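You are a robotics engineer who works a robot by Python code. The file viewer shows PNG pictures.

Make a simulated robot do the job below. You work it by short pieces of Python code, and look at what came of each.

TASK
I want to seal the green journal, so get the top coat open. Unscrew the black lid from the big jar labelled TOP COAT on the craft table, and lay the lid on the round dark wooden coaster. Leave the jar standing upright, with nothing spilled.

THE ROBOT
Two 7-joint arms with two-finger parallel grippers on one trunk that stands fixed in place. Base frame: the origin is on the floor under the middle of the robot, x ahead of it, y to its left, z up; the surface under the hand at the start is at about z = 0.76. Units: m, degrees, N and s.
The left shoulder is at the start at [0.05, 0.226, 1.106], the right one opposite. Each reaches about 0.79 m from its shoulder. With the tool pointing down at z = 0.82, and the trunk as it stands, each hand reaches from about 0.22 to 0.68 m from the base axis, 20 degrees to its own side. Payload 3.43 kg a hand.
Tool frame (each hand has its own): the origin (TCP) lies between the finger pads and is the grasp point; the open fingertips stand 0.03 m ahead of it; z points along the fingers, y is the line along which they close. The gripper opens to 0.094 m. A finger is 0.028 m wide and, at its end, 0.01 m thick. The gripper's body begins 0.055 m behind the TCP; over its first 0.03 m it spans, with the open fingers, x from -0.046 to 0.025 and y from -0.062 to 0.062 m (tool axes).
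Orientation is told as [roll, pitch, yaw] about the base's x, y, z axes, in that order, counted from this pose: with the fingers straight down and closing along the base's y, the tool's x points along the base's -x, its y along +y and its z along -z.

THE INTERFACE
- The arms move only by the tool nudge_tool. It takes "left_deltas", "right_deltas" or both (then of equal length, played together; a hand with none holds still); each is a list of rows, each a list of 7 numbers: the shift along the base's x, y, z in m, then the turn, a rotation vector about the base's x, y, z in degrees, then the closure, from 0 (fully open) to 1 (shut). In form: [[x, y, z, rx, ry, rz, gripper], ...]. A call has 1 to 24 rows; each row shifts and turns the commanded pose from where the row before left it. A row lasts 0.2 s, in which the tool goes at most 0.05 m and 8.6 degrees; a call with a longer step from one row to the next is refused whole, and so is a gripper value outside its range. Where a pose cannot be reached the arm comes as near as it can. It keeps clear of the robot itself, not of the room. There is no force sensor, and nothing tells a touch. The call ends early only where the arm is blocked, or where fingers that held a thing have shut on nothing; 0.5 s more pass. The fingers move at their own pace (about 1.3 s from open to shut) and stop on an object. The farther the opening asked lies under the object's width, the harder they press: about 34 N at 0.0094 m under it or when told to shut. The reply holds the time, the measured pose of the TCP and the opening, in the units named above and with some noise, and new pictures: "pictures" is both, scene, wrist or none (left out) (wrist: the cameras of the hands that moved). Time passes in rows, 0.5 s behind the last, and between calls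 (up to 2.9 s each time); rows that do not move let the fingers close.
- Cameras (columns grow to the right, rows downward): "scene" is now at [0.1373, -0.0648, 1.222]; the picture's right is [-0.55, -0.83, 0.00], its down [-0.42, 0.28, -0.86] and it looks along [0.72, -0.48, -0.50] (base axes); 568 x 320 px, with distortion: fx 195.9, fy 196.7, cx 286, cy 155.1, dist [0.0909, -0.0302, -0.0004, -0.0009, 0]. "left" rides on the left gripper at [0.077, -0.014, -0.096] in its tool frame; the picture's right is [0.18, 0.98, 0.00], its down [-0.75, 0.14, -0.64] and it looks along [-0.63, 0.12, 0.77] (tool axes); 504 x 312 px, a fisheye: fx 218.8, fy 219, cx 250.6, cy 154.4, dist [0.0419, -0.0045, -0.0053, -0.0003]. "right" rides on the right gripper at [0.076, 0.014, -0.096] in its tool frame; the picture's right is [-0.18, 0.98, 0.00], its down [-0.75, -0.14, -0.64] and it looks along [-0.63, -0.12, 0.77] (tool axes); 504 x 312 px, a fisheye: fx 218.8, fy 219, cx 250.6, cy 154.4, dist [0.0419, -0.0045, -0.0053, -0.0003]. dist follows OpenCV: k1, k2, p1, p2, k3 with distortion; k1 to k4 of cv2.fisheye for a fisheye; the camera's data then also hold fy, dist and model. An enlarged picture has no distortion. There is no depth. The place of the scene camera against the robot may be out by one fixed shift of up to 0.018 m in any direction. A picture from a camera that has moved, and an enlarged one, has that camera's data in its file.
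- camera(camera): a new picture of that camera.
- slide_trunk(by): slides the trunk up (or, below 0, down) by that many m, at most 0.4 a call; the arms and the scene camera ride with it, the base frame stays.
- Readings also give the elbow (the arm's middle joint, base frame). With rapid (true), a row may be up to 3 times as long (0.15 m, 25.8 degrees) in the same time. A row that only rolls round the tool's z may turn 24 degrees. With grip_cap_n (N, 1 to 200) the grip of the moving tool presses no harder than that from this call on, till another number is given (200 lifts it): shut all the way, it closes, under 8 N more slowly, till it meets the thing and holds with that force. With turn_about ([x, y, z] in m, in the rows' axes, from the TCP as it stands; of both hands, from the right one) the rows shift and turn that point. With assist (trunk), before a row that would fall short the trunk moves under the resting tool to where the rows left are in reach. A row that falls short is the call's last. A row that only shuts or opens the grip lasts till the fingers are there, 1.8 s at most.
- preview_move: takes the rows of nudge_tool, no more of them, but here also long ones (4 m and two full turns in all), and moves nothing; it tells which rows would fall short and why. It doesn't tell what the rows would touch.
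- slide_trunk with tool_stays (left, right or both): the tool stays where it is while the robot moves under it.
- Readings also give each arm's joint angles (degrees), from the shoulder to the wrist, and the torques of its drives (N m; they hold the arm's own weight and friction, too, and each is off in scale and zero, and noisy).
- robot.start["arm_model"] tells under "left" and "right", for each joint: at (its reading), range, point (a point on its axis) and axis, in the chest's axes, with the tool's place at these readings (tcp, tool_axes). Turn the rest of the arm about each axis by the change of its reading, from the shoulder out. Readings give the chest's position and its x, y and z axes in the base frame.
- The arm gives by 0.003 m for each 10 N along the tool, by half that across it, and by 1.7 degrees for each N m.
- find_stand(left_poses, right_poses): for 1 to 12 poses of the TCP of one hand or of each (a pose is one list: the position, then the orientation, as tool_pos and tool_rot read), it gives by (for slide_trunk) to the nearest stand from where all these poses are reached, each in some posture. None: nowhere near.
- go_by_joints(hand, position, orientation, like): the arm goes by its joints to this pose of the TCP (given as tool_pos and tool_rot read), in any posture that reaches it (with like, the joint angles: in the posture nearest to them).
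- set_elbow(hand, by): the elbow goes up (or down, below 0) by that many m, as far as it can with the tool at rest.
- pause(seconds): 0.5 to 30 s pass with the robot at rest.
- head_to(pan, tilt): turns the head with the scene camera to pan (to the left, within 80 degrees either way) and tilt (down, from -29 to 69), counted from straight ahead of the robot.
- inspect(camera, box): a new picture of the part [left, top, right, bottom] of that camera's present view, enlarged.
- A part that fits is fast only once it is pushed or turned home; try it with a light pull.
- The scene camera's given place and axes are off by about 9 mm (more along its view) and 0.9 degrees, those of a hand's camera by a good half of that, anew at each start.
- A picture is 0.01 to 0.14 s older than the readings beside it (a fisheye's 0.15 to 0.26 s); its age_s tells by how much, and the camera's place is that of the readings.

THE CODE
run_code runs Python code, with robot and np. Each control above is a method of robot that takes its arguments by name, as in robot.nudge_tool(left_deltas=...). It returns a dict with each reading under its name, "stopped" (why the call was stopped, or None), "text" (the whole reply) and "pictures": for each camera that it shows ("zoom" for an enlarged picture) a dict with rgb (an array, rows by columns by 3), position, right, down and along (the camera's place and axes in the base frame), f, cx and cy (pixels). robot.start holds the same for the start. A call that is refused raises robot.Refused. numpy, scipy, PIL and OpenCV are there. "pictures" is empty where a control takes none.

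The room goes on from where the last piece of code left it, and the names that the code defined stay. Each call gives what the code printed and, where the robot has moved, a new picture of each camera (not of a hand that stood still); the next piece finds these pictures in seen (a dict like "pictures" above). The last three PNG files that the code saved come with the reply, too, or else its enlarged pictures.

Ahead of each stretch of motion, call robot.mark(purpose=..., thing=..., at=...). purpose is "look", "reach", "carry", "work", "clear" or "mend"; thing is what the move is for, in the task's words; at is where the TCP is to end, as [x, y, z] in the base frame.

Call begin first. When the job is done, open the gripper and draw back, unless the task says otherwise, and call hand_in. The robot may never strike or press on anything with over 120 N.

Request:
begin()

```text
The code runs in /workdir/runs/start0.
time: 0.0
left_tool_pos: [0.4096, -0.0025, 1.1145]
left_tool_rot: [0.0, 0.0, 0.0]
left_opening: 0.0942
left_joint angles: [113.3, 12.0, -82.5, 84.4, 112.0, -103.7, 76.7]
left_joint torques: [12.19, 2.93, 5.03, -3.42, 0.18, -0.01, 0.12]
left_elbow: [0.325, 0.2705, 1.2255]
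right_tool_pos: [0.311, -0.3987, 1.0659]
right_tool_rot: [0.0, 0.1, 0.0]
right_opening: 0.094
right_joint angles: [13.3, 104.4, 7.8, 116.8, -67.4, 102.0, -151.6]
right_joint torques: [6.56, 9.31, 4.28, -1.73, -0.11, 0.17, -0.07]
right_elbow: [0.049, -0.521, 1.1882]
trunk travel left (down, up): [-0.134, 0.133]
chest position: [0.0009, -0.0004, 1.1065]
chest axes: [[1.0, 0.0, 0.0], [0.0, 1.0, 0.0], [0.0, 0.0, 1.0]]
head pan, tilt: [-33.6, 30.2]
at 0 s; pictures: scene, right, left
```

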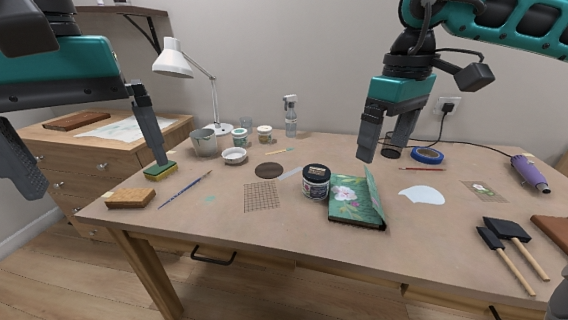

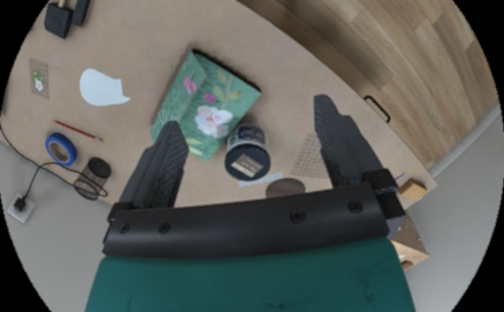

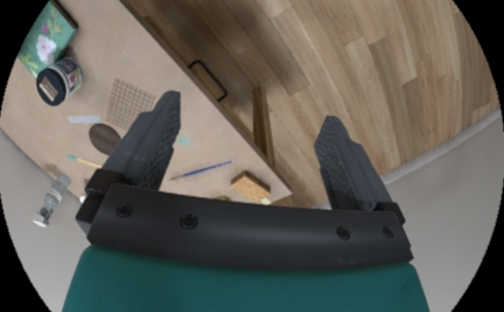

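```python
from PIL import Image
import json
s=robot.start
print(s.keys())
for k,p in s['pictures'].items():
    print(k,{a:b for a,b in p.items() if a!='rgb'})
print(json.dumps(s['arm_model'],indent=0,default=str)[:5000])
z1=robot.inspect(camera='scene',box=[240,135,400,235])
z2=robot.inspect(camera='scene',box=[290,155,345,210])
z3=robot.inspect(camera='scene',box=[170,85,330,185])
for z in (z1,z2,z3):
    print({a:b for a,b in z['pictures']['zoom'].items() if a!='rgb'}, z['pictures']['zoom']['rgb'].shape)
```

```text
dict_keys(['stopped', 'text', 'time', 'left_tool_pos', 'left_tool_rot', 'left_opening', 'left_joint angles', 'left_joint torques', 'left_elbow', 'right_tool_pos', 'right_tool_rot', 'right_opening', 'right_joint angles', 'right_joint torques', 'right_elbow', 'trunk travel left (down, up)', 'chest position', 'chest axes', 'head pan, tilt', 'pictures', 'arm_model'])
scene {'position': array([ 0.1373, -0.0648,  1.222 ]), 'right': array([-0.5541, -0.8324,  0.    ]), 'down': array([-0.4191,  0.279 , -0.864 ]), 'along': array([ 0.7193, -0.4788, -0.5034]), 'f': 195.9, 'cx': 286.0, 'cy': 155.1, 'fy': 196.7, 'dist': array([ 0.0909, -0.0302, -0.0004, -0.0009,  0.    ]), 'model': 'radial', 'age_s': 0.024}
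right {'position': array([ 0.2342, -0.3837,  1.1609]), 'right': array([ 1.834e-01,  9.830e-01, -6.000e-04]), 'down': array([ 0.7531, -0.1402,  0.6428]), 'along': array([ 0.6319, -0.1183, -0.7661]), 'f': 218.8, 'cx': 250.6, 'cy': 154.4, 'fy': 219.0, 'dist': array([ 0.0419, -0.0045, -0.0053, -0.0003]), 'model': 'fisheye', 'age_s': 0.224}
left {'position': array([ 0.3327, -0.0162,  1.2111]), 'right': array([-0.1864,  0.9825,  0.001 ]), 'down': array([0.7524, 0.1422, 0.6431]), 'along': array([ 0.6318,  0.1206, -0.7657]), 'f': 218.8, 'cx': 250.6, 'cy': 154.4, 'fy': 219.0, 'dist': array([ 0.0419, -0.0045, -0.0053, -0.0003]), 'model': 'fisheye', 'age_s': 0.212}
{
"left": {
"at": [
113.27,
11.99,
-82.54,
84.44,
112.02,
-103.74,
76.66
],
"range": [
[
-66.0,
170.0
],
[
-23.0,
147.0
],
[
-147.0,
147.0
],
[
2.0,
144.0
],
[
-164.0,
164.0
],
[
-115.0,
115.0
],
[
-172.0,
172.0
]
],
"point": [
[
0.05,
0.1612,
0.0
],
[
0.05,
0.2256,
0.0
],
[
0.1319,
0.2446,
0.0352
],
[
0.3258,
0.2694,
0.1214
],
[
0.3645,
0.1865,
0.151
],
[
0.4094,
-0.0025,
0.1984
],
[
0.4094,
-0.0025,
0.1434
]
],
"axis": [
[
0.0,
-1.0,
0.0
],
[
-0.395,
0.0,
0.9187
],
[
-0.8986,
-0.2078,
-0.3864
],
[
0.4165,
-0.127,
-0.9002
],
[
-0.2245,
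0.9452,
-0.2372
],
[
-0.9729,
-0.2313,
-0.0009
],
[
-0.0008,
-0.0005,
1.0
]
],
"slides": [
false,
false,
false,
false,
false,
false,
false
],
"tcp": [
0.4095,
-0.0024,
0.0084
],
"tool_axes": [
[
-1.0,
-0.0006,
-0.0008
],
[
-0.0006,
1.0,
0.0005
],
[
0.0008,
0.0005,
-1.0
]
]
},
"right": {
"at": [
13.3,
104.44,
7.78,
116.78,
-67.36,
102.0,
-151.55
],
"range": [
[
-66.0,
170.0
],
[
-23.0,
147.0
],
[
-147.0,
147.0
],
[
2.0,
144.0
],
[
-164.0,
164.0
],
[
-115.0,
115.0
],
[
-172.0,
172.0
]
],
"point": [
[
0.05,
-0.1612,
0.0
],
[
0.05,
-0.2256,
0.0
],
[
0.0448,
-0.3139,
0.0221
],
[
0.0513,
-0.5192,
0.0808
],
[
0.1395,
-0.4922,
0.1079
],
[
0.3114,
-0.399,
0.1495
],
[
0.3114,
-0.399,
0.0945
]
],
"axis": [
[
0.0,
-1.0,
0.0
],
[
-0.9732,
0.0,
-0.2301
],
[
-0.0574,
-0.9684,
0.2426
],
[
-0.3524,
0.247,
0.9027
],
[
0.8597,
0.4665,
0.208
],
[
-0.4769,
0.879,
-0.0002
],
[
0.0002,
-0.0002,
-1.0
]
],
"slides": [
false,
false,
false,
false,
false,
false,
false
],
"tcp": [
0.3114,
-0.399,
-0.0405
],
"tool_axes": [
[
-1.0,
-0.0006,
-0.0002
],
[
-0.0006,
1.0,
-0.0002
],
[
0.0002,
-0.0002,
-1.0
]
]
}
}
{'position': array([ 0.1373, -0.0648,  1.222 ]), 'right': array([-0.5541, -0.8324,  0.    ]), 'down': array([-0.4191,  0.279 , -0.864 ]), 'along': array([ 0.7193, -0.4788, -0.5034]), 'f': 635.6, 'cx': 177.7, 'cy': 64.7, 'age_s': 0.024} (319, 568, 3)
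{'position': array([ 0.1373, -0.0648,  1.222 ]), 'right': array([-0.5541, -0.8324,  0.    ]), 'down': array([-0.4191,  0.279 , -0.864 ]), 'along': array([ 0.7193, -0.4788, -0.5034]), 'f': 1148.4, 'cx': 100.5, 'cy': 0.4, 'age_s': 0.024} (319, 568, 3)
{'position': array([ 0.1373, -0.0648,  1.222 ]), 'right': array([-0.5541, -0.8324,  0.    ]), 'down': array([-0.4191,  0.279 , -0.864 ]), 'along': array([ 0.7193, -0.4788, -0.5034]), 'f': 634.5, 'cx': 395.6, 'cy': 223.0, 'age_s': 0.024} (319, 568, 3)
at 0 s; pictures: 002_zoom.png, 003_zoom.png, 004_zoom.png
```

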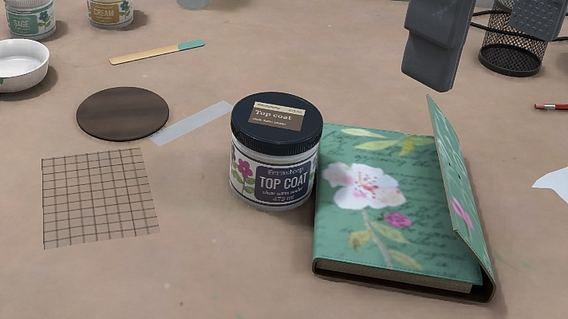

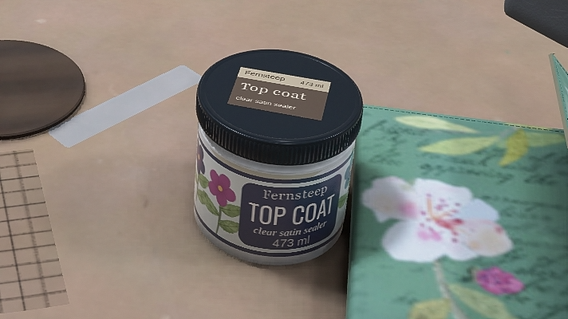

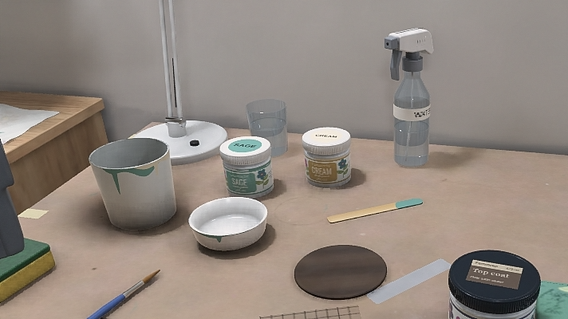

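```python
import cv2
from scipy.spatial.transform import Rotation as Rot
from scipy.optimize import least_squares
np.set_printoptions(precision=4,suppress=True)
def ray(p,u,v):
    m=p.get('model')
    K=np.array([[p['f'],0,p['cx']],[0,p.get('fy',p['f']),p['cy']],[0,0,1.]])
    pt=np.array([[[u,v]]],float)
    if m=='fisheye': x,y=cv2.fisheye.undistortPoints(pt,K,np.array(p['dist'],float))[0,0]
    elif m=='radial': x,y=cv2.undistortPoints(pt,K,np.array(p['dist'],float))[0,0]
    else: x,y=(u-p['cx'])/p['f'],(v-p['cy'])/p.get('fy',p['f'])
    d=x*np.array(p['right'])+y*np.array(p['down'])+np.array(p['along'])
    return np.array(p['position']),d/np.linalg.norm(d)
def proj(p,X):
    X=np.atleast_2d(X)-np.array(p['position'])
    c=np.stack([X@np.array(p['right']),X@np.array(p['down']),X@np.array(p['along'])],1)
    K=np.array([[p['f'],0,p['cx']],[0,p.get('fy',p['f']),p['cy']],[0,0,1.]])
    m=p.get('model')
    if m=='fisheye':
        r=np.hypot(c[:,0],c[:,1]); th=np.arctan2(r,c[:,2]); k=p['dist']
        td=th*(1+k[0]*th**2+k[1]*th**4+k[2]*th**6+k[3]*th**8)
        return np.stack([K[0,0]*td*c[:,0]/r+K[0,2],K[1,1]*td*c[:,1]/r+K[1,2]],1)
    if m=='radial':
        return cv2.projectPoints(c,np.zeros(3),np.zeros(3),K,np.array(p['dist'],float))[0][:,0]
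    return np.stack([K[0,0]*c[:,0]/c[:,2]+K[0,2],K[1,1]*c[:,1]/c[:,2]+K[1,2]],1)
def onz(p,u,v,z):
    o,d=ray(p,u,v); return o+d*(z-o[2])/d[2]
def tri(rs):
    A=np.zeros((3,3));b=np.zeros(3)
    for o,d in rs:
        M=np.eye(3)-np.outer(d,d);A+=M;b+=M@o
    X=np.linalg.solve(A,b)
    return X,[np.linalg.norm(np.cross(X-o,d)) for o,d in rs]
def save(p,name,sc=2):
    im=Image.fromarray(p['rgb']); im=im.resize((im.width*sc,im.height*sc),Image.LANCZOS); im.save(name)
ZS=z2['pictures']['zoom'];ZS1=z1['pictures']['zoom'];ZS3=z3['pictures']['zoom']
ZR=robot.inspect(camera='right',box=[200,110,310,205])['pictures']['zoom']
ZL=robot.inspect(camera='left',box=[20,45,130,160])['pictures']['zoom']
for z in (ZR,ZL): print({a:b for a,b in z.items() if a!='rgb'},z['rgb'].shape)
save(ZS,'a.png');save(ZR,'b.png');save(ZL,'c.png')
```

```text
{'position': array([ 0.2342, -0.3837,  1.1609]), 'right': array([ 0.1834,  0.983 , -0.0006]), 'down': array([ 0.7531, -0.1402,  0.6428]), 'along': array([ 0.6319, -0.1183, -0.7661]), 'f': 968.2, 'cx': 230.9, 'cy': 237.3, 'age_s': 0.224} (504, 504, 3)
{'position': array([ 0.3327, -0.0162,  1.2111]), 'right': array([-0.1864,  0.9825,  0.001 ]), 'down': array([0.7524, 0.1422, 0.6431]), 'along': array([ 0.6318,  0.1206, -0.7657]), 'f': 230.7, 'cx': 494.7, 'cy': 494.7, 'age_s': 0.212} (504, 504, 3)
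at 0 s; pictures: a.png, b.png, c.png
```

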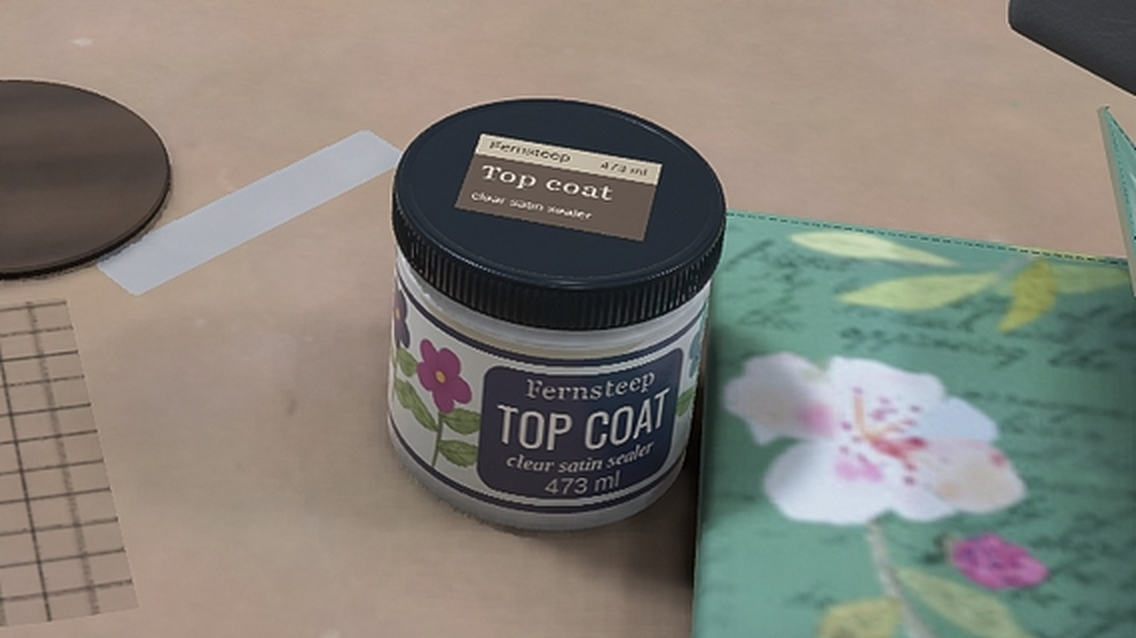

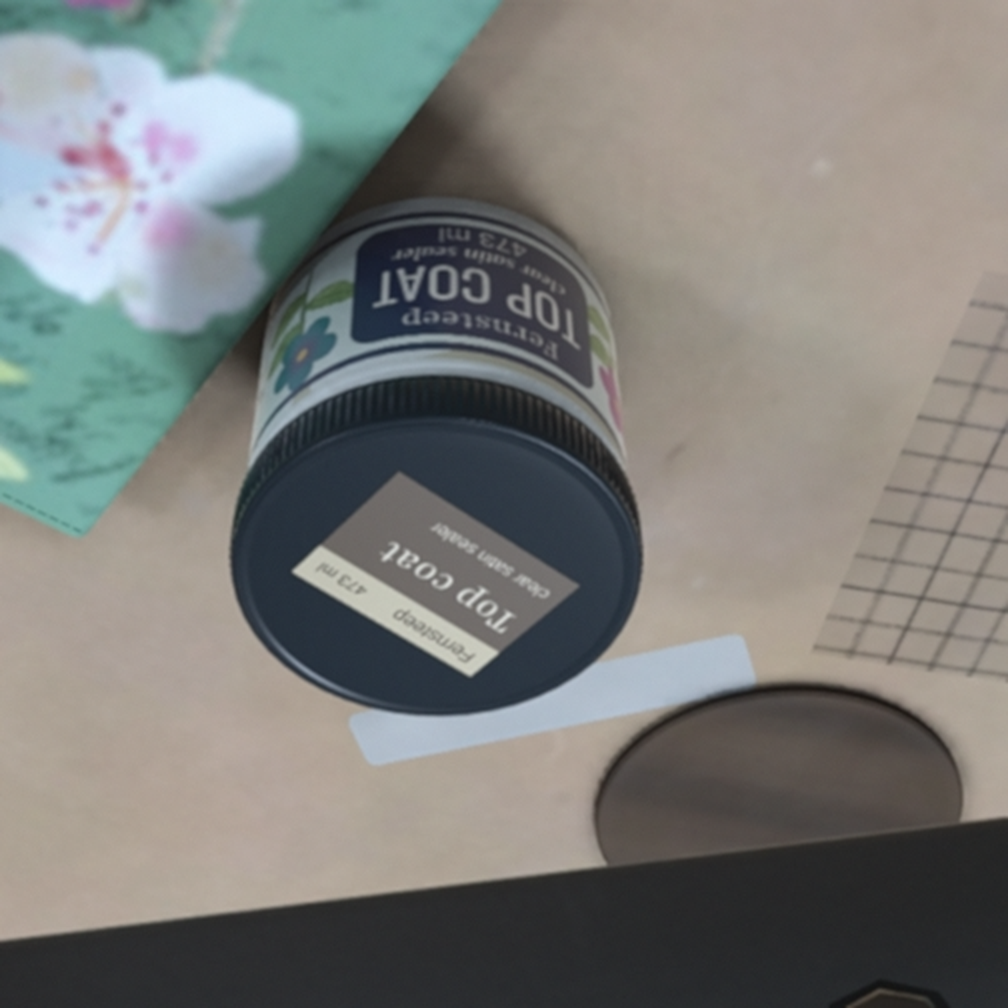

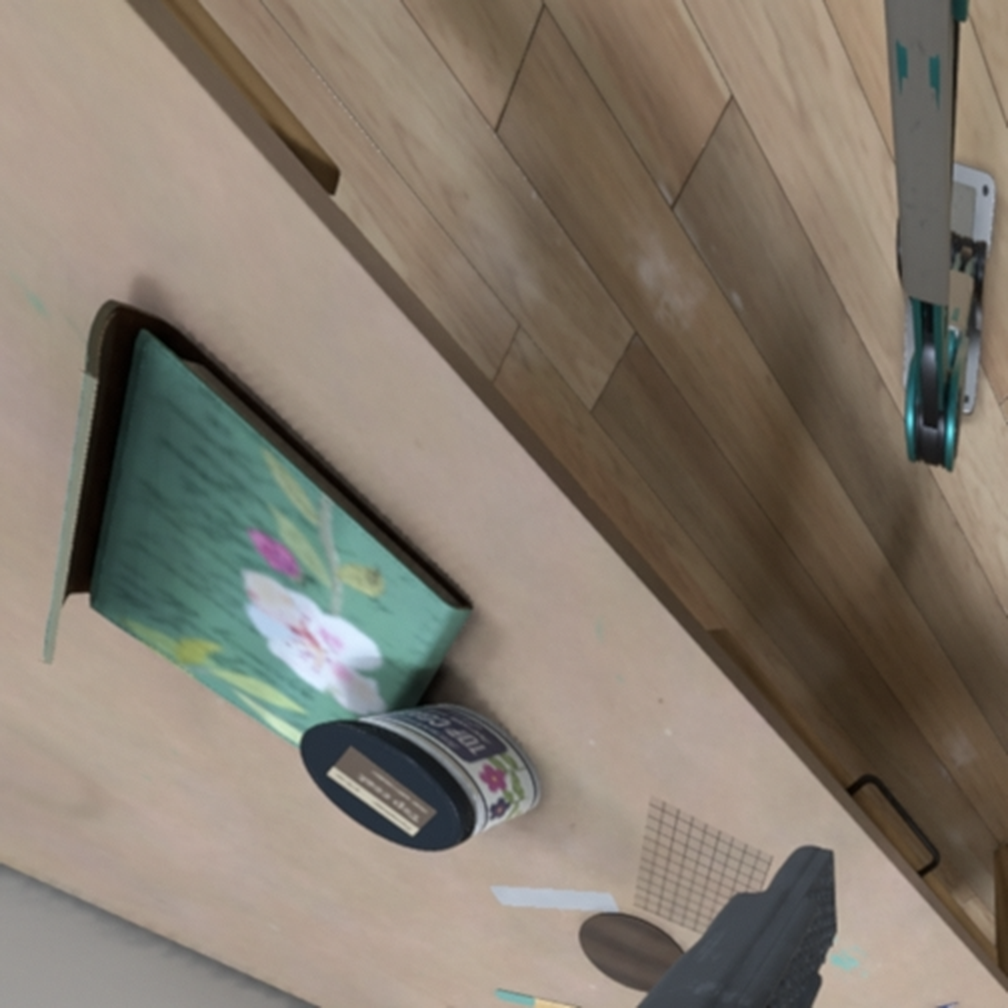

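```python
def r2(p,u,v,sc=2): return ray(p,(u+.5)/sc-.5,(v+.5)/sc-.5)
def o2(p,u,v,z,sc=2): return onz(p,(u+.5)/sc-.5,(v+.5)/sc-.5,z)
pts={'TL':[(481,134),(472,677),(412,836)],'TR':[(662,164),(292,571),(327,774)],'BR':[(644,241),(400,472),(351,746)],'BL':[(455,207),(580,585),(435,812)],
'tape1':[(135,296),(741,633),(611,894)],'tape2':[(367,128),(372,767),(498,905)],'tape3':[None,(347,716),(491,885)],'grid':[(66,299),(814,651),(636,903)],'jcorner':[None,(80,539),(298,746)]}
for k,v in pts.items():
    rs=[r2(p,*q) for p,q in zip((ZS,ZR,ZL),v) if q]
    X,e=tri(rs); X2,e2=tri(rs[-2:])
    print(k,X,np.array(e),'| hands',X2,np.array(e2))
```

```text
TL [ 0.5569 -0.442   0.8492] [0.0023 0.004  0.0019] | hands [ 0.5574 -0.4422  0.8472] [0.0028 0.0028]
TR [ 0.516  -0.4748  0.8497] [0.0022 0.0037 0.0018] | hands [ 0.5163 -0.4753  0.8476] [0.0027 0.0027]
BR [ 0.4918 -0.4454  0.8495] [0.0019 0.0031 0.0015] | hands [ 0.4921 -0.4457  0.8476] [0.0022 0.0022]
BL [ 0.5323 -0.4128  0.8494] [0.0022 0.0039 0.0018] | hands [ 0.5325 -0.4132  0.8475] [0.0028 0.0028]
tape1 [ 0.6475 -0.3777  0.7576] [0.0039 0.0047 0.002 ] | hands [ 0.6488 -0.3777  0.7536] [0.0029 0.0029]
tape2 [ 0.6782 -0.4956  0.7646] [0.0029 0.0053 0.0029] | hands [ 0.6794 -0.496   0.7617] [0.0039 0.0039]
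tape3 [ 0.6603 -0.4997  0.7554] [0.0026 0.0026] | hands [ 0.6603 -0.4997  0.7554] [0.0026 0.0026]
grid [ 0.6569 -0.3566  0.7578] [0.0052 0.0034 0.0028] | hands [ 0.6588 -0.3565  0.7524] [0.0009 0.0009]
jcorner [ 0.5187 -0.5292  0.8157] [0.0026 0.0026] | hands [ 0.5187 -0.5292  0.8157] [0.0026 0.0026]
at 0 s; pictures: none, as the robot has not moved
```

```python
def topdown(p,z,cx,cy,half,n=900,grid=0.02):
    xs=np.linspace(cx+half,cx-half,n); ys=np.linspace(cy+half,cy-half,n)
    Xg,Yg=np.meshgrid(xs,ys,indexing='ij')
    P=np.stack([Xg.ravel(),Yg.ravel(),np.full(n*n,z)],1)
    uv=proj(p,P).reshape(n,n,2).astype(np.float32)
    im=cv2.remap(p['rgb'],uv[...,0],uv[...,1],cv2.INTER_CUBIC)
    im=np.ascontiguousarray(im); ov=im.copy()
    for x in np.arange(np.ceil((cx-half)/grid)*grid,cx+half,grid):
        r=int(round((cx+half-x)/(2*half)*(n-1))); cv2.line(ov,(0,r),(n,r),(255,255,0),1); cv2.putText(im,'%.2f'%x,(2,r-2),0,0.4,(255,0,0),1);cv2.putText(ov,'%.2f'%x,(2,r-2),0,0.4,(255,0,0),1)
    for y in np.arange(np.ceil((cy-half)/grid)*grid,cy+half,grid):
        c=int(round((cy+half-y)/(2*half)*(n-1))); cv2.line(ov,(c,0),(c,n),(255,255,0),1); cv2.putText(im,'%.2f'%y,(c+2,12),0,0.4,(255,0,0),1);cv2.putText(ov,'%.2f'%y,(c+2,12),0,0.4,(255,0,0),1)
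    return cv2.addWeighted(im,0.7,ov,0.3,0)
def fitc(P):
    P=np.array(P)[:,:2]; A=np.c_[2*P,np.ones(len(P))]; b=(P**2).sum(1); s=np.linalg.lstsq(A,b,rcond=None)[0]
    r=np.sqrt(s[2]+s[0]**2+s[1]**2); return s[:2],r,np.abs(np.hypot(*(P-s[:2]).T)-r).max()
Image.fromarray(topdown(ZR,0.848,0.524,-0.444,0.07,grid=0.01)).save('a.png')
Image.fromarray(topdown(ZS,0.848,0.524,-0.444,0.07,grid=0.01)).save('b.png')
Image.fromarray(topdown(s['pictures']['scene'],0.758,0.55,-0.35,0.55,grid=0.1)).save('c.png')
```

```text
at 0 s; pictures: a.png, b.png, c.png
```

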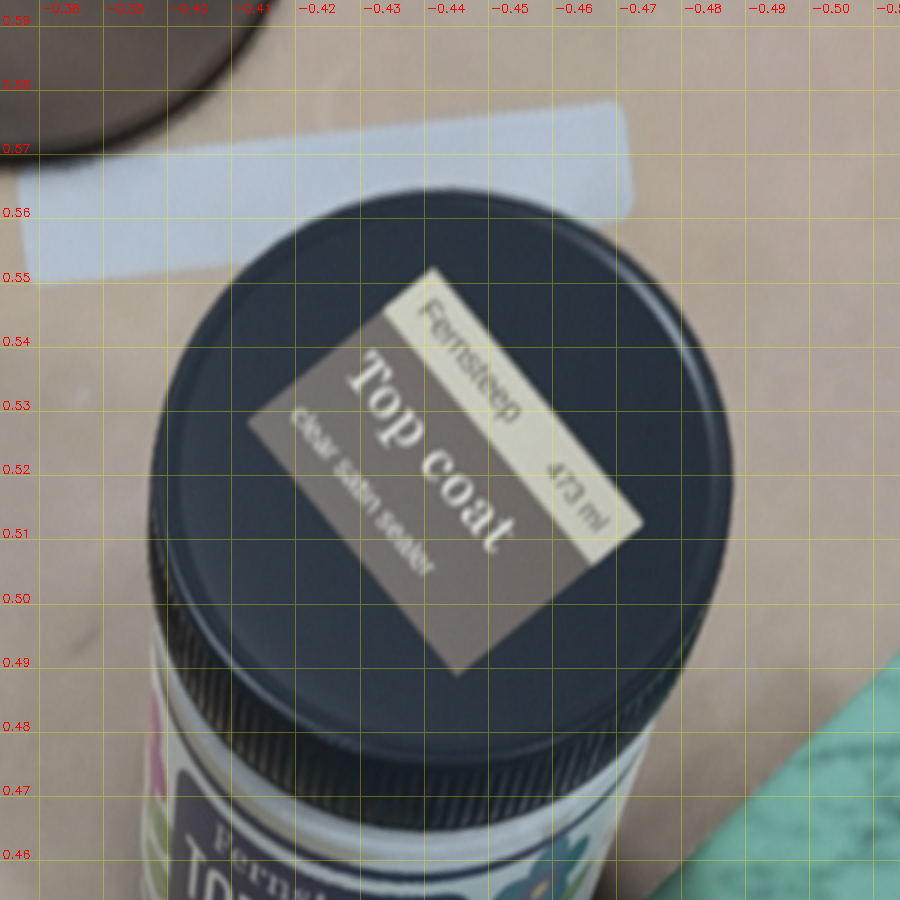

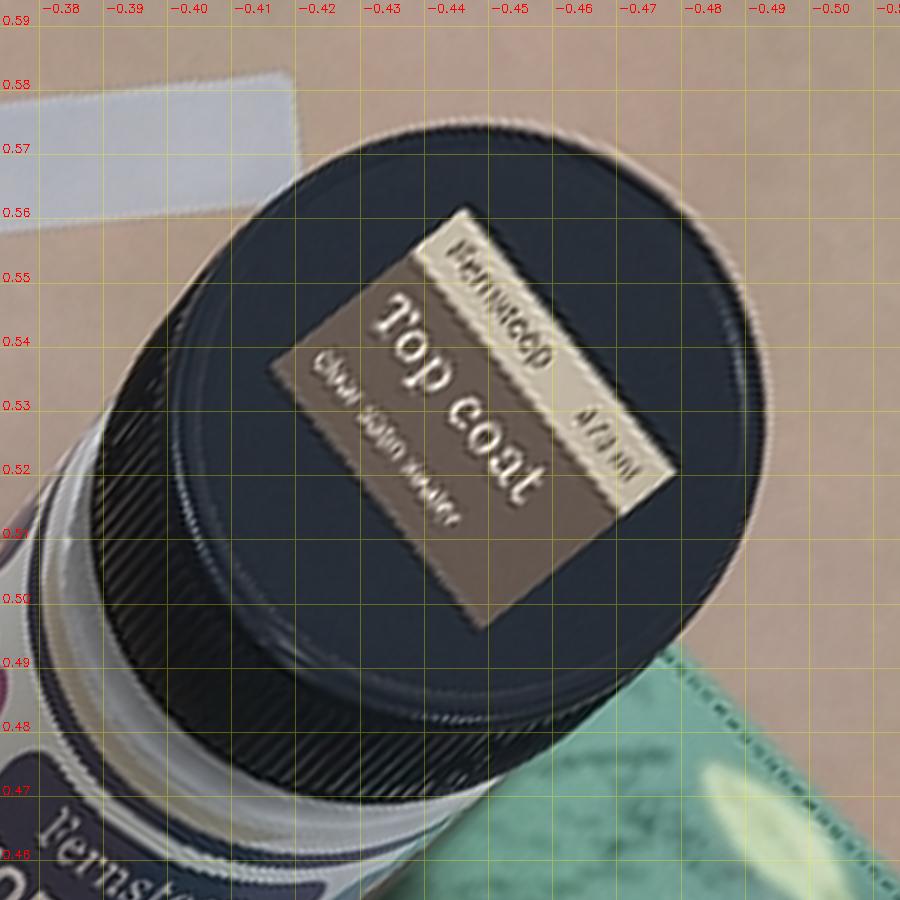

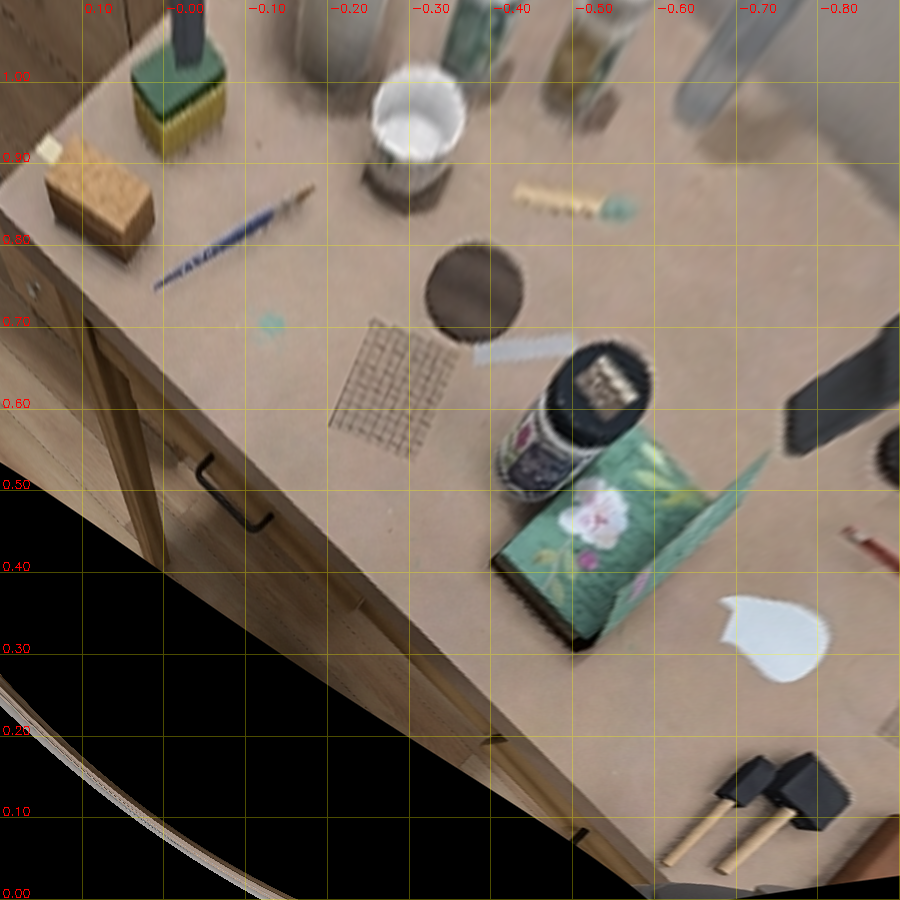

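```python
AM=s['arm_model']
R0=np.diag([-1.,1,-1])
def rpy2R(r): return Rot.from_euler('xyz',r,degrees=True).as_matrix()@R0
def R2rpy(R): return Rot.from_matrix(R@R0.T).as_euler('xyz',degrees=True)
def fk(h,q,cz=1.1065,pts=False):
    m=AM[h]; R=np.eye(3); t=np.zeros(3); P=[]
    for i in range(7):
        a=np.array(m['axis'][i]); a=a/np.linalg.norm(a); p=np.array(m['point'][i])
        P.append(R@p+t)
        Ri=Rot.from_rotvec(a*np.radians(q[i]-m['at'][i])).as_matrix()
        t=t+R@(p-Ri@p); R=R@Ri
    c=np.array([0,0,cz])
    X=R@np.array(m['tcp'])+t+c; Rt=R@np.array(m['tool_axes']).T
    return (X,Rt,np.array(P)+c) if pts else (X,Rt)
def ik(h,X,R,q0,cz,marg=2,w=1e-5):
    rg=np.array(AM[h]['range']); lo=rg[:,0]+marg; hi=rg[:,1]-marg; q0=np.clip(q0,lo+.01,hi-.01)
    def f(q):
        x,r=fk(h,q,cz); return np.r_[x-X,0.2*Rot.from_matrix(r@R.T).as_rotvec(),w*(q-q0)]
    r=least_squares(f,q0,bounds=(lo,hi)); return r.x,np.linalg.norm(r.fun[:6])
G1=robot.inspect(camera='scene',box=[340,10,510,175])['pictures']['zoom']
G2=robot.inspect(camera='scene',box=[345,85,435,170])['pictures']['zoom']
G3=robot.inspect(camera='scene',box=[0,0,200,210])['pictures']['zoom']
save(G1,'a.png');save(G2,'b.png');save(G3,'c.png')
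def side(az,tilt,flip=False):
    a=np.radians(az);t=np.radians(tilt)
    z=np.array([np.cos(a)*np.cos(t),np.sin(a)*np.cos(t),-np.sin(t)]); x=np.array([np.cos(a)*np.sin(t),np.sin(a)*np.sin(t),np.cos(t)])
    if flip:x=-x
    return np.c_[x,np.cross(z,x),z]
print(robot.find_stand(left_poses=[[0.52,-0.43,0.80,*R2rpy(side(-70,15))]])['text'])
print(robot.find_stand(right_poses=[[0.735,-0.375,0.80,0,0,0]])['text'])
```

```text
by: None
by: None
at 0 s; pictures: scene, a.png, b.png, c.png
```

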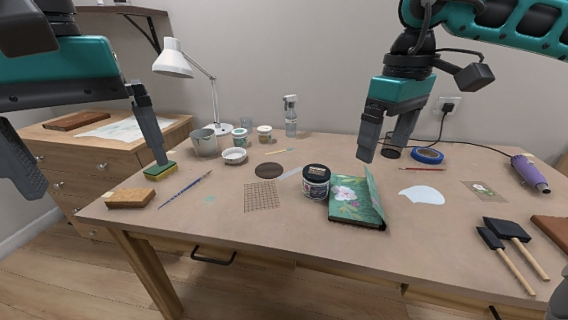

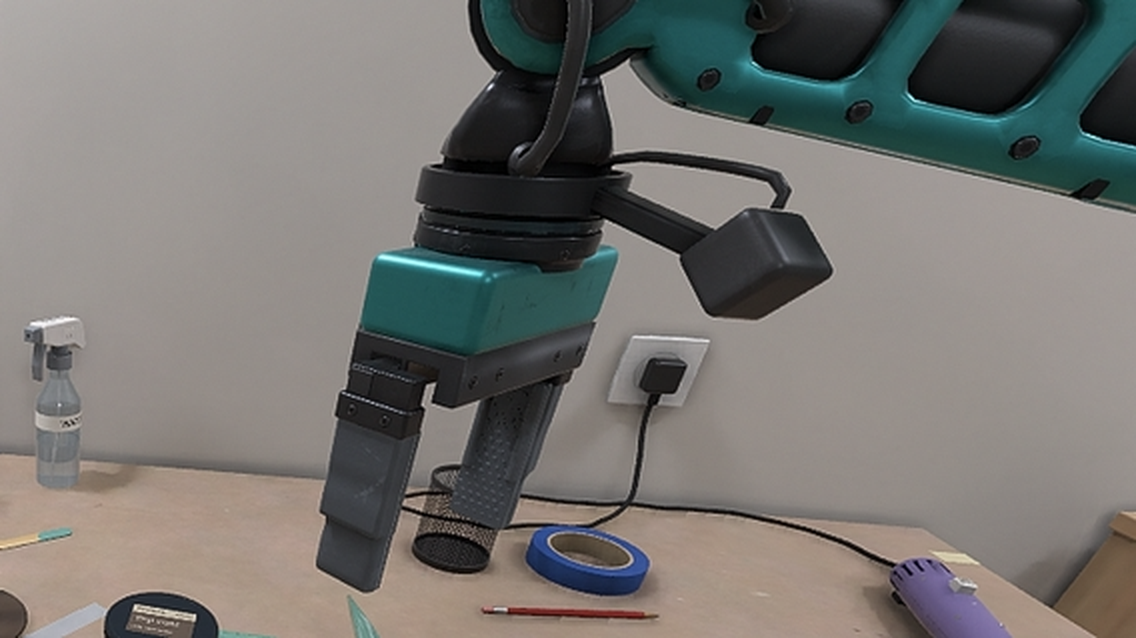

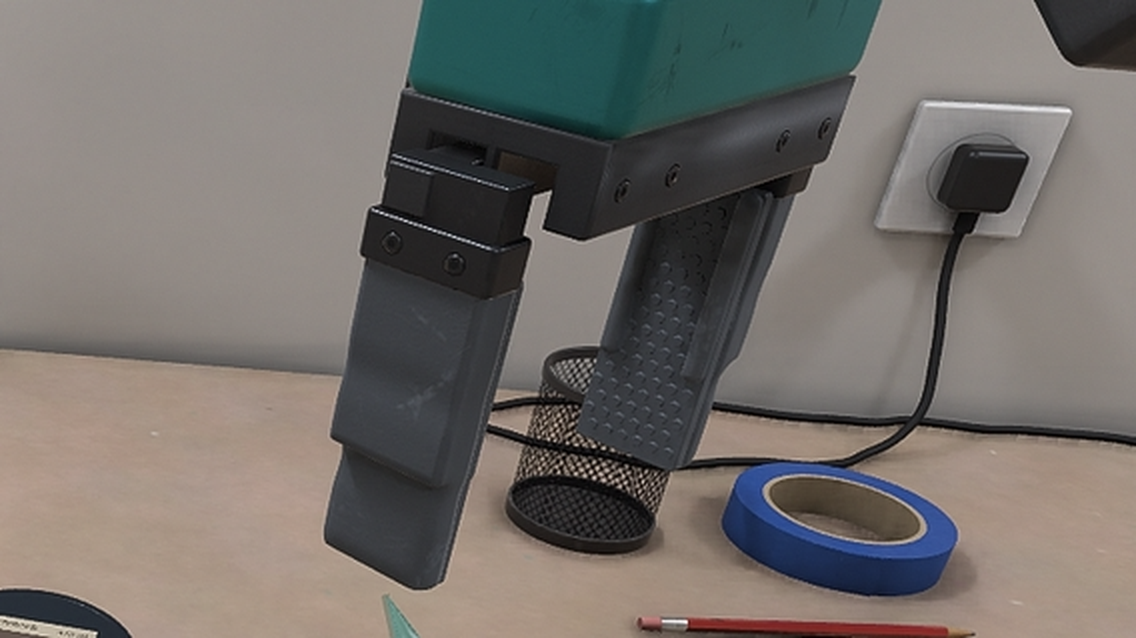

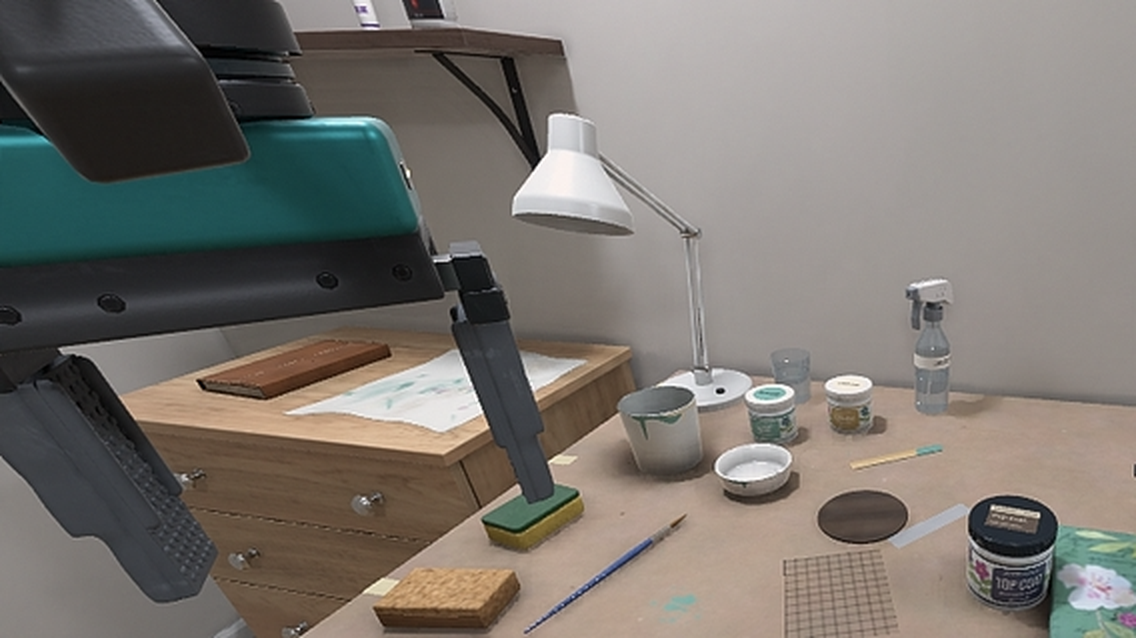

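```python
qL0=np.array(s['left_joint angles']);qR0=np.array(s['right_joint angles'])
for cz in (1.1065,1.04,1.0):
  for W in ([0.48,-0.29,0.835],[0.49,-0.31,0.835]):
    for az in (-60,-70,-80):
        R=side(az,0); X=np.array(W)-0.008*R[:,2]
        q,e=ik('left',X,R,qL0,cz,marg=4); P=fk('left',q,cz,True)[2]
        print(cz,W,az,q.round(0),round(e,4),P[3].round(3))
  for th in (35,40,45):
        R=side(-12,90-th,True); X=np.array([0.73,-0.372,0.766])-0.03*R[:,2]-0.014*R[:,0]
        q,e=ik('right',X,R,qR0,cz); P=fk('right',q,cz,True)[2]
        print('  coaster',cz,th,q.round(0),round(e,4),P[3].round(3))
# flap tip and coaster
print(tri([ray(ZS1,427,94),r2(ZL,46,661)]))
print(tri([ray(ZS1,313,259),r2(ZL,470,609)]))
```

```text
1.1065 [0.48, -0.29, 0.835] -60 [ 48. -12. -86.  55.  88.  16. 142.] 0.0 [0.27  0.143 0.913]
1.1065 [0.48, -0.29, 0.835] -70 [ 36. -17. -55.  49. 127. -19.  72.] 0.0 [0.228 0.121 0.882]
1.1065 [0.48, -0.29, 0.835] -80 [ 43. -18. -56.  39. 133. -33.  70.] 0.0 [0.251 0.114 0.907]
1.1065 [0.49, -0.31, 0.835] -60 [ 53. -18. -94.  45.  85.  20. 154.] 0.0 [0.276 0.113 0.936]
1.1065 [0.49, -0.31, 0.835] -70 [ 44. -19. -67.  41. 160. -17.  52.] 0.004 [0.252 0.109 0.91 ]
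1.1065 [0.49, -0.31, 0.835] -80 [ 50. -19. -72.  34. 160. -29.  60.] 0.0104 [0.27  0.109 0.931]
  coaster 1.1065 35 [  75.   18.  -88.   13.  -97.   40. -170.] 0.0017 [ 0.335 -0.301  1.029]
  coaster 1.1065 40 [  63.   22.  -45.   30. -141.   45. -163.] 0.0 [ 0.312 -0.328  0.989]
  coaster 1.1065 45 [  58.   25.  -42.   39. -148.   43. -158.] 0.0 [ 0.295 -0.342  0.968]
1.04 [0.48, -0.29, 0.835] -60 [ 49.  -9. -77.  67. 136.  12.  89.] 0.0 [0.276 0.156 0.848]
1.04 [0.48, -0.29, 0.835] -70 [ 48.  -9. -71.  63. 127.  -5.  95.] 0.0 [0.276 0.157 0.848]
1.04 [0.48, -0.29, 0.835] -80 [ 49. -12. -64.  55. 129. -23.  89.] 0.0 [0.276 0.145 0.852]
1.04 [0.49, -0.31, 0.835] -60 [ 48. -15. -73.  59. 131.   8.  89.] 0.0 [0.267 0.128 0.85 ]
1.04 [0.49, -0.31, 0.835] -70 [ 47. -16. -65.  54. 126. -10.  91.] 0.0 [0.266 0.126 0.851]
1.04 [0.49, -0.31, 0.835] -80 [ 50. -18. -61.  45. 130. -26.  84.] 0.0 [0.273 0.115 0.865]
  coaster 1.04 35 [ -64.  145.   25.   71.  -79.   19. -133.] 0.0798 [ 0.286 -0.393  1.135]
  coaster 1.04 40 [ -64.  145.   24.   73.  -92.   16. -119.] 0.0742 [ 0.286 -0.393  1.135]
  coaster 1.04 45 [ -64.  145.   23.   75. -110.   15. -101.] 0.0701 [ 0.286 -0.394  1.134]
1.0 [0.48, -0.29, 0.835] -60 [ 58.  -8. -83.  73. 148.  18.  89.] 0.0 [0.305 0.166 0.844]
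1.0 [0.48, -0.29, 0.835] -70 [ 59.  -7. -81.  68. 138.   3.  99.] 0.0 [0.308 0.171 0.848]
1.0 [0.48, -0.29, 0.835] -80 [ 55.  -9. -70.  61. 128. -18.  99.] 0.0 [0.297 0.159 0.834]
1.0 [0.49, -0.31, 0.835] -60 [ 58. -12. -81.  65. 145.  15.  90.] 0.0 [0.299 0.141 0.846]
1.0 [0.49, -0.31, 0.835] -70 [ 57. -12. -77.  60. 133.  -2.  99.] 0.0 [0.299 0.144 0.846]
1.0 [0.49, -0.31, 0.835] -80 [ 55. -15. -66.  52. 129. -21.  95.] 0.0 [0.291 0.129 0.841]
  coaster 1.0 35 [ -64.  145.   29.   67.  -75.   24. -139.] 0.0618 [ 0.286 -0.392  1.096]
  coaster 1.0 40 [ -64.  145.   28.   69.  -85.   21. -129.] 0.0548 [ 0.286 -0.392  1.096]
  coaster 1.0 45 [ -64.  145.   27.   71.  -99.   18. -115.] 0.0494 [ 0.286 -0.393  1.095]
(array([ 0.4785, -0.6248,  0.8371]), [np.float64(0.000796037926522733), np.float64(0.0007960379265225706)])
(array([ 0.4072, -0.3881,  0.7803]), [np.float64(0.004214668601339375), np.float64(0.00421466860133937)])
at 0 s; pictures: none, as the robot has not moved
```

```python
def pose(r,h): return np.array(r[h+'_tool_pos']),rpy2R(r[h+'_tool_rot'])
def draw_fingers(p,X,R,op,name,sc=2,extra=None):
    im=cv2.resize(p['rgb'],None,fx=sc,fy=sc,interpolation=cv2.INTER_CUBIC)
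    im=(255*(im/255.)**0.6).astype(np.uint8)
    def pl(P,col):
        uv=(proj(p,P)+.5)*sc-.5
        cv2.polylines(im,[np.round(np.clip(uv,-5000,5000)*16).astype(np.int32)],False,col,1,cv2.LINE_AA,4)
    for sg in (-1,1):
        C=np.array([[0.014,sg*op/2,-0.04],[0.014,sg*op/2,0.03],[-0.014,sg*op/2,0.03],[-0.014,sg*op/2,-0.04]])
        C=np.vstack([np.linspace(C[i],C[i+1],10) for i in range(3)])
        pl(C@R.T+X,(255,0,0))
    for P in (extra or []): pl(P,(0,255,0))
    Image.fromarray(im).save(name)
a=robot.inspect(camera='right',box=[130,105,210,185]);FR1=a['pictures']['zoom']
b=robot.inspect(camera='right',box=[295,85,375,165]);FR2=b['pictures']['zoom']
c=robot.inspect(camera='right',box=[95,80,415,270]);FR3=c['pictures']['zoom']
print(a.keys())
X,R=pose(s,'right')
draw_fingers(FR1,X,R,0.094,'a.png');draw_fingers(FR2,X,R,0.094,'b.png');draw_fingers(FR3,X,R,0.094,'c.png')
```

```text
dict_keys(['stopped', 'text', '5.37 times; it has an f, cx and cy of its own', 'pictures'])
at 0 s; pictures: a.png, b.png, c.png
```

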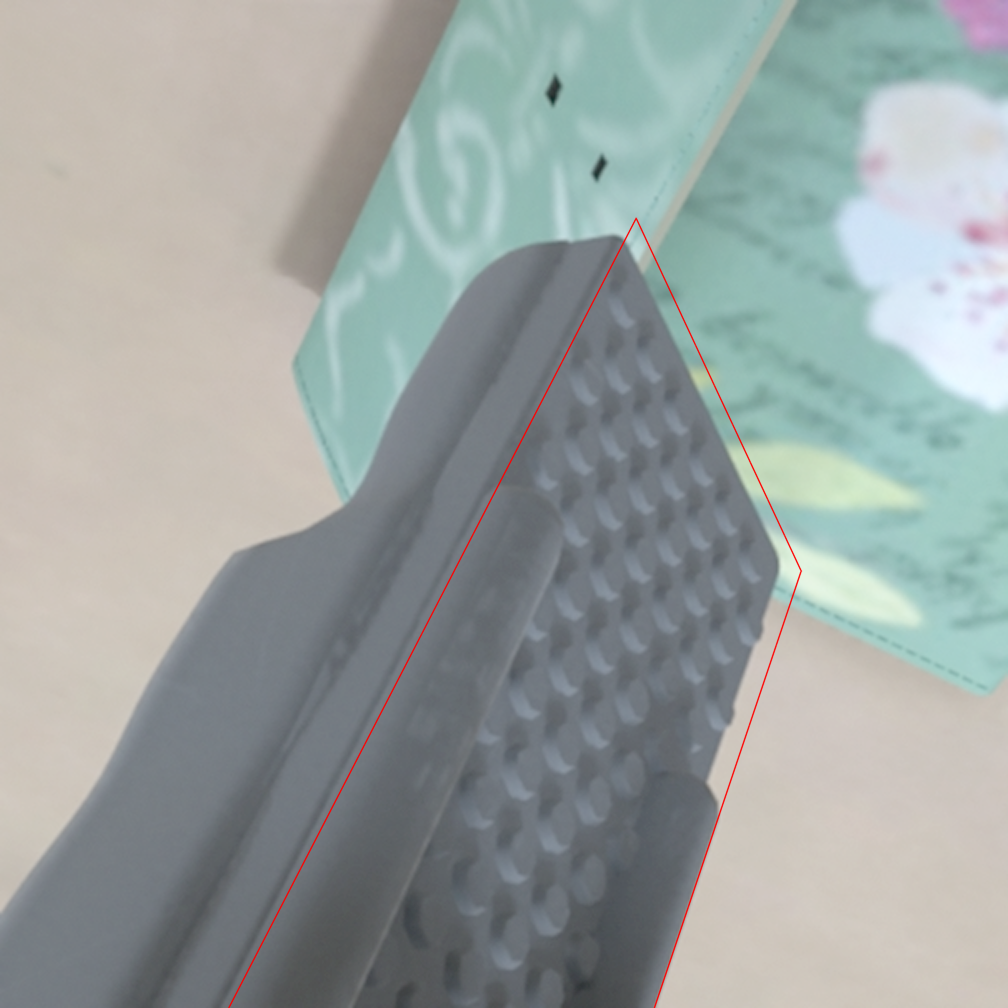

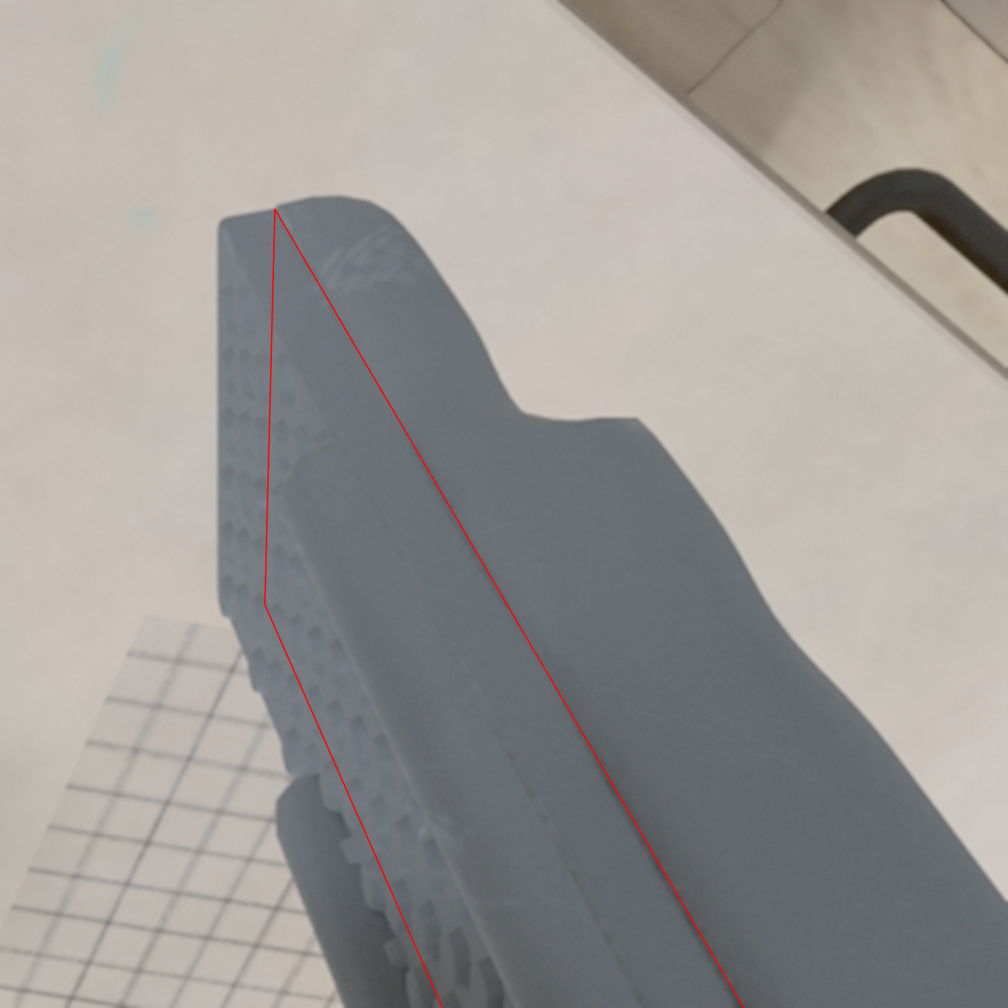

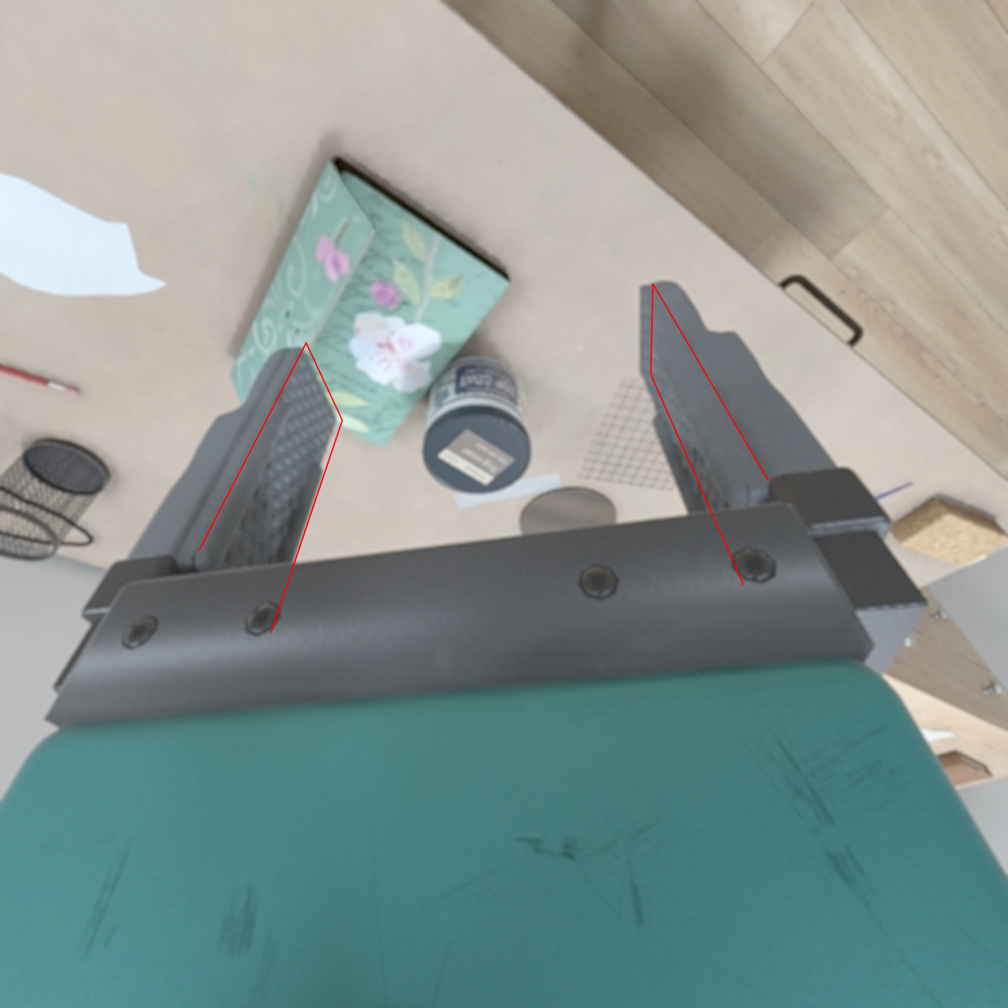

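```python
FL1=robot.inspect(camera='left',box=[125,80,205,160])['pictures']['zoom']
FL2=robot.inspect(camera='left',box=[295,105,375,185])['pictures']['zoom']
FL3=robot.inspect(camera='left',box=[85,80,405,270])['pictures']['zoom']
X,R=pose(s,'left')
draw_fingers(FL1,X,R,0.094,'a.png');draw_fingers(FL2,X,R,0.094,'b.png');draw_fingers(FL3,X,R,0.094,'c.png')
```

```text
at 0 s; pictures: a.png, b.png, c.png
```

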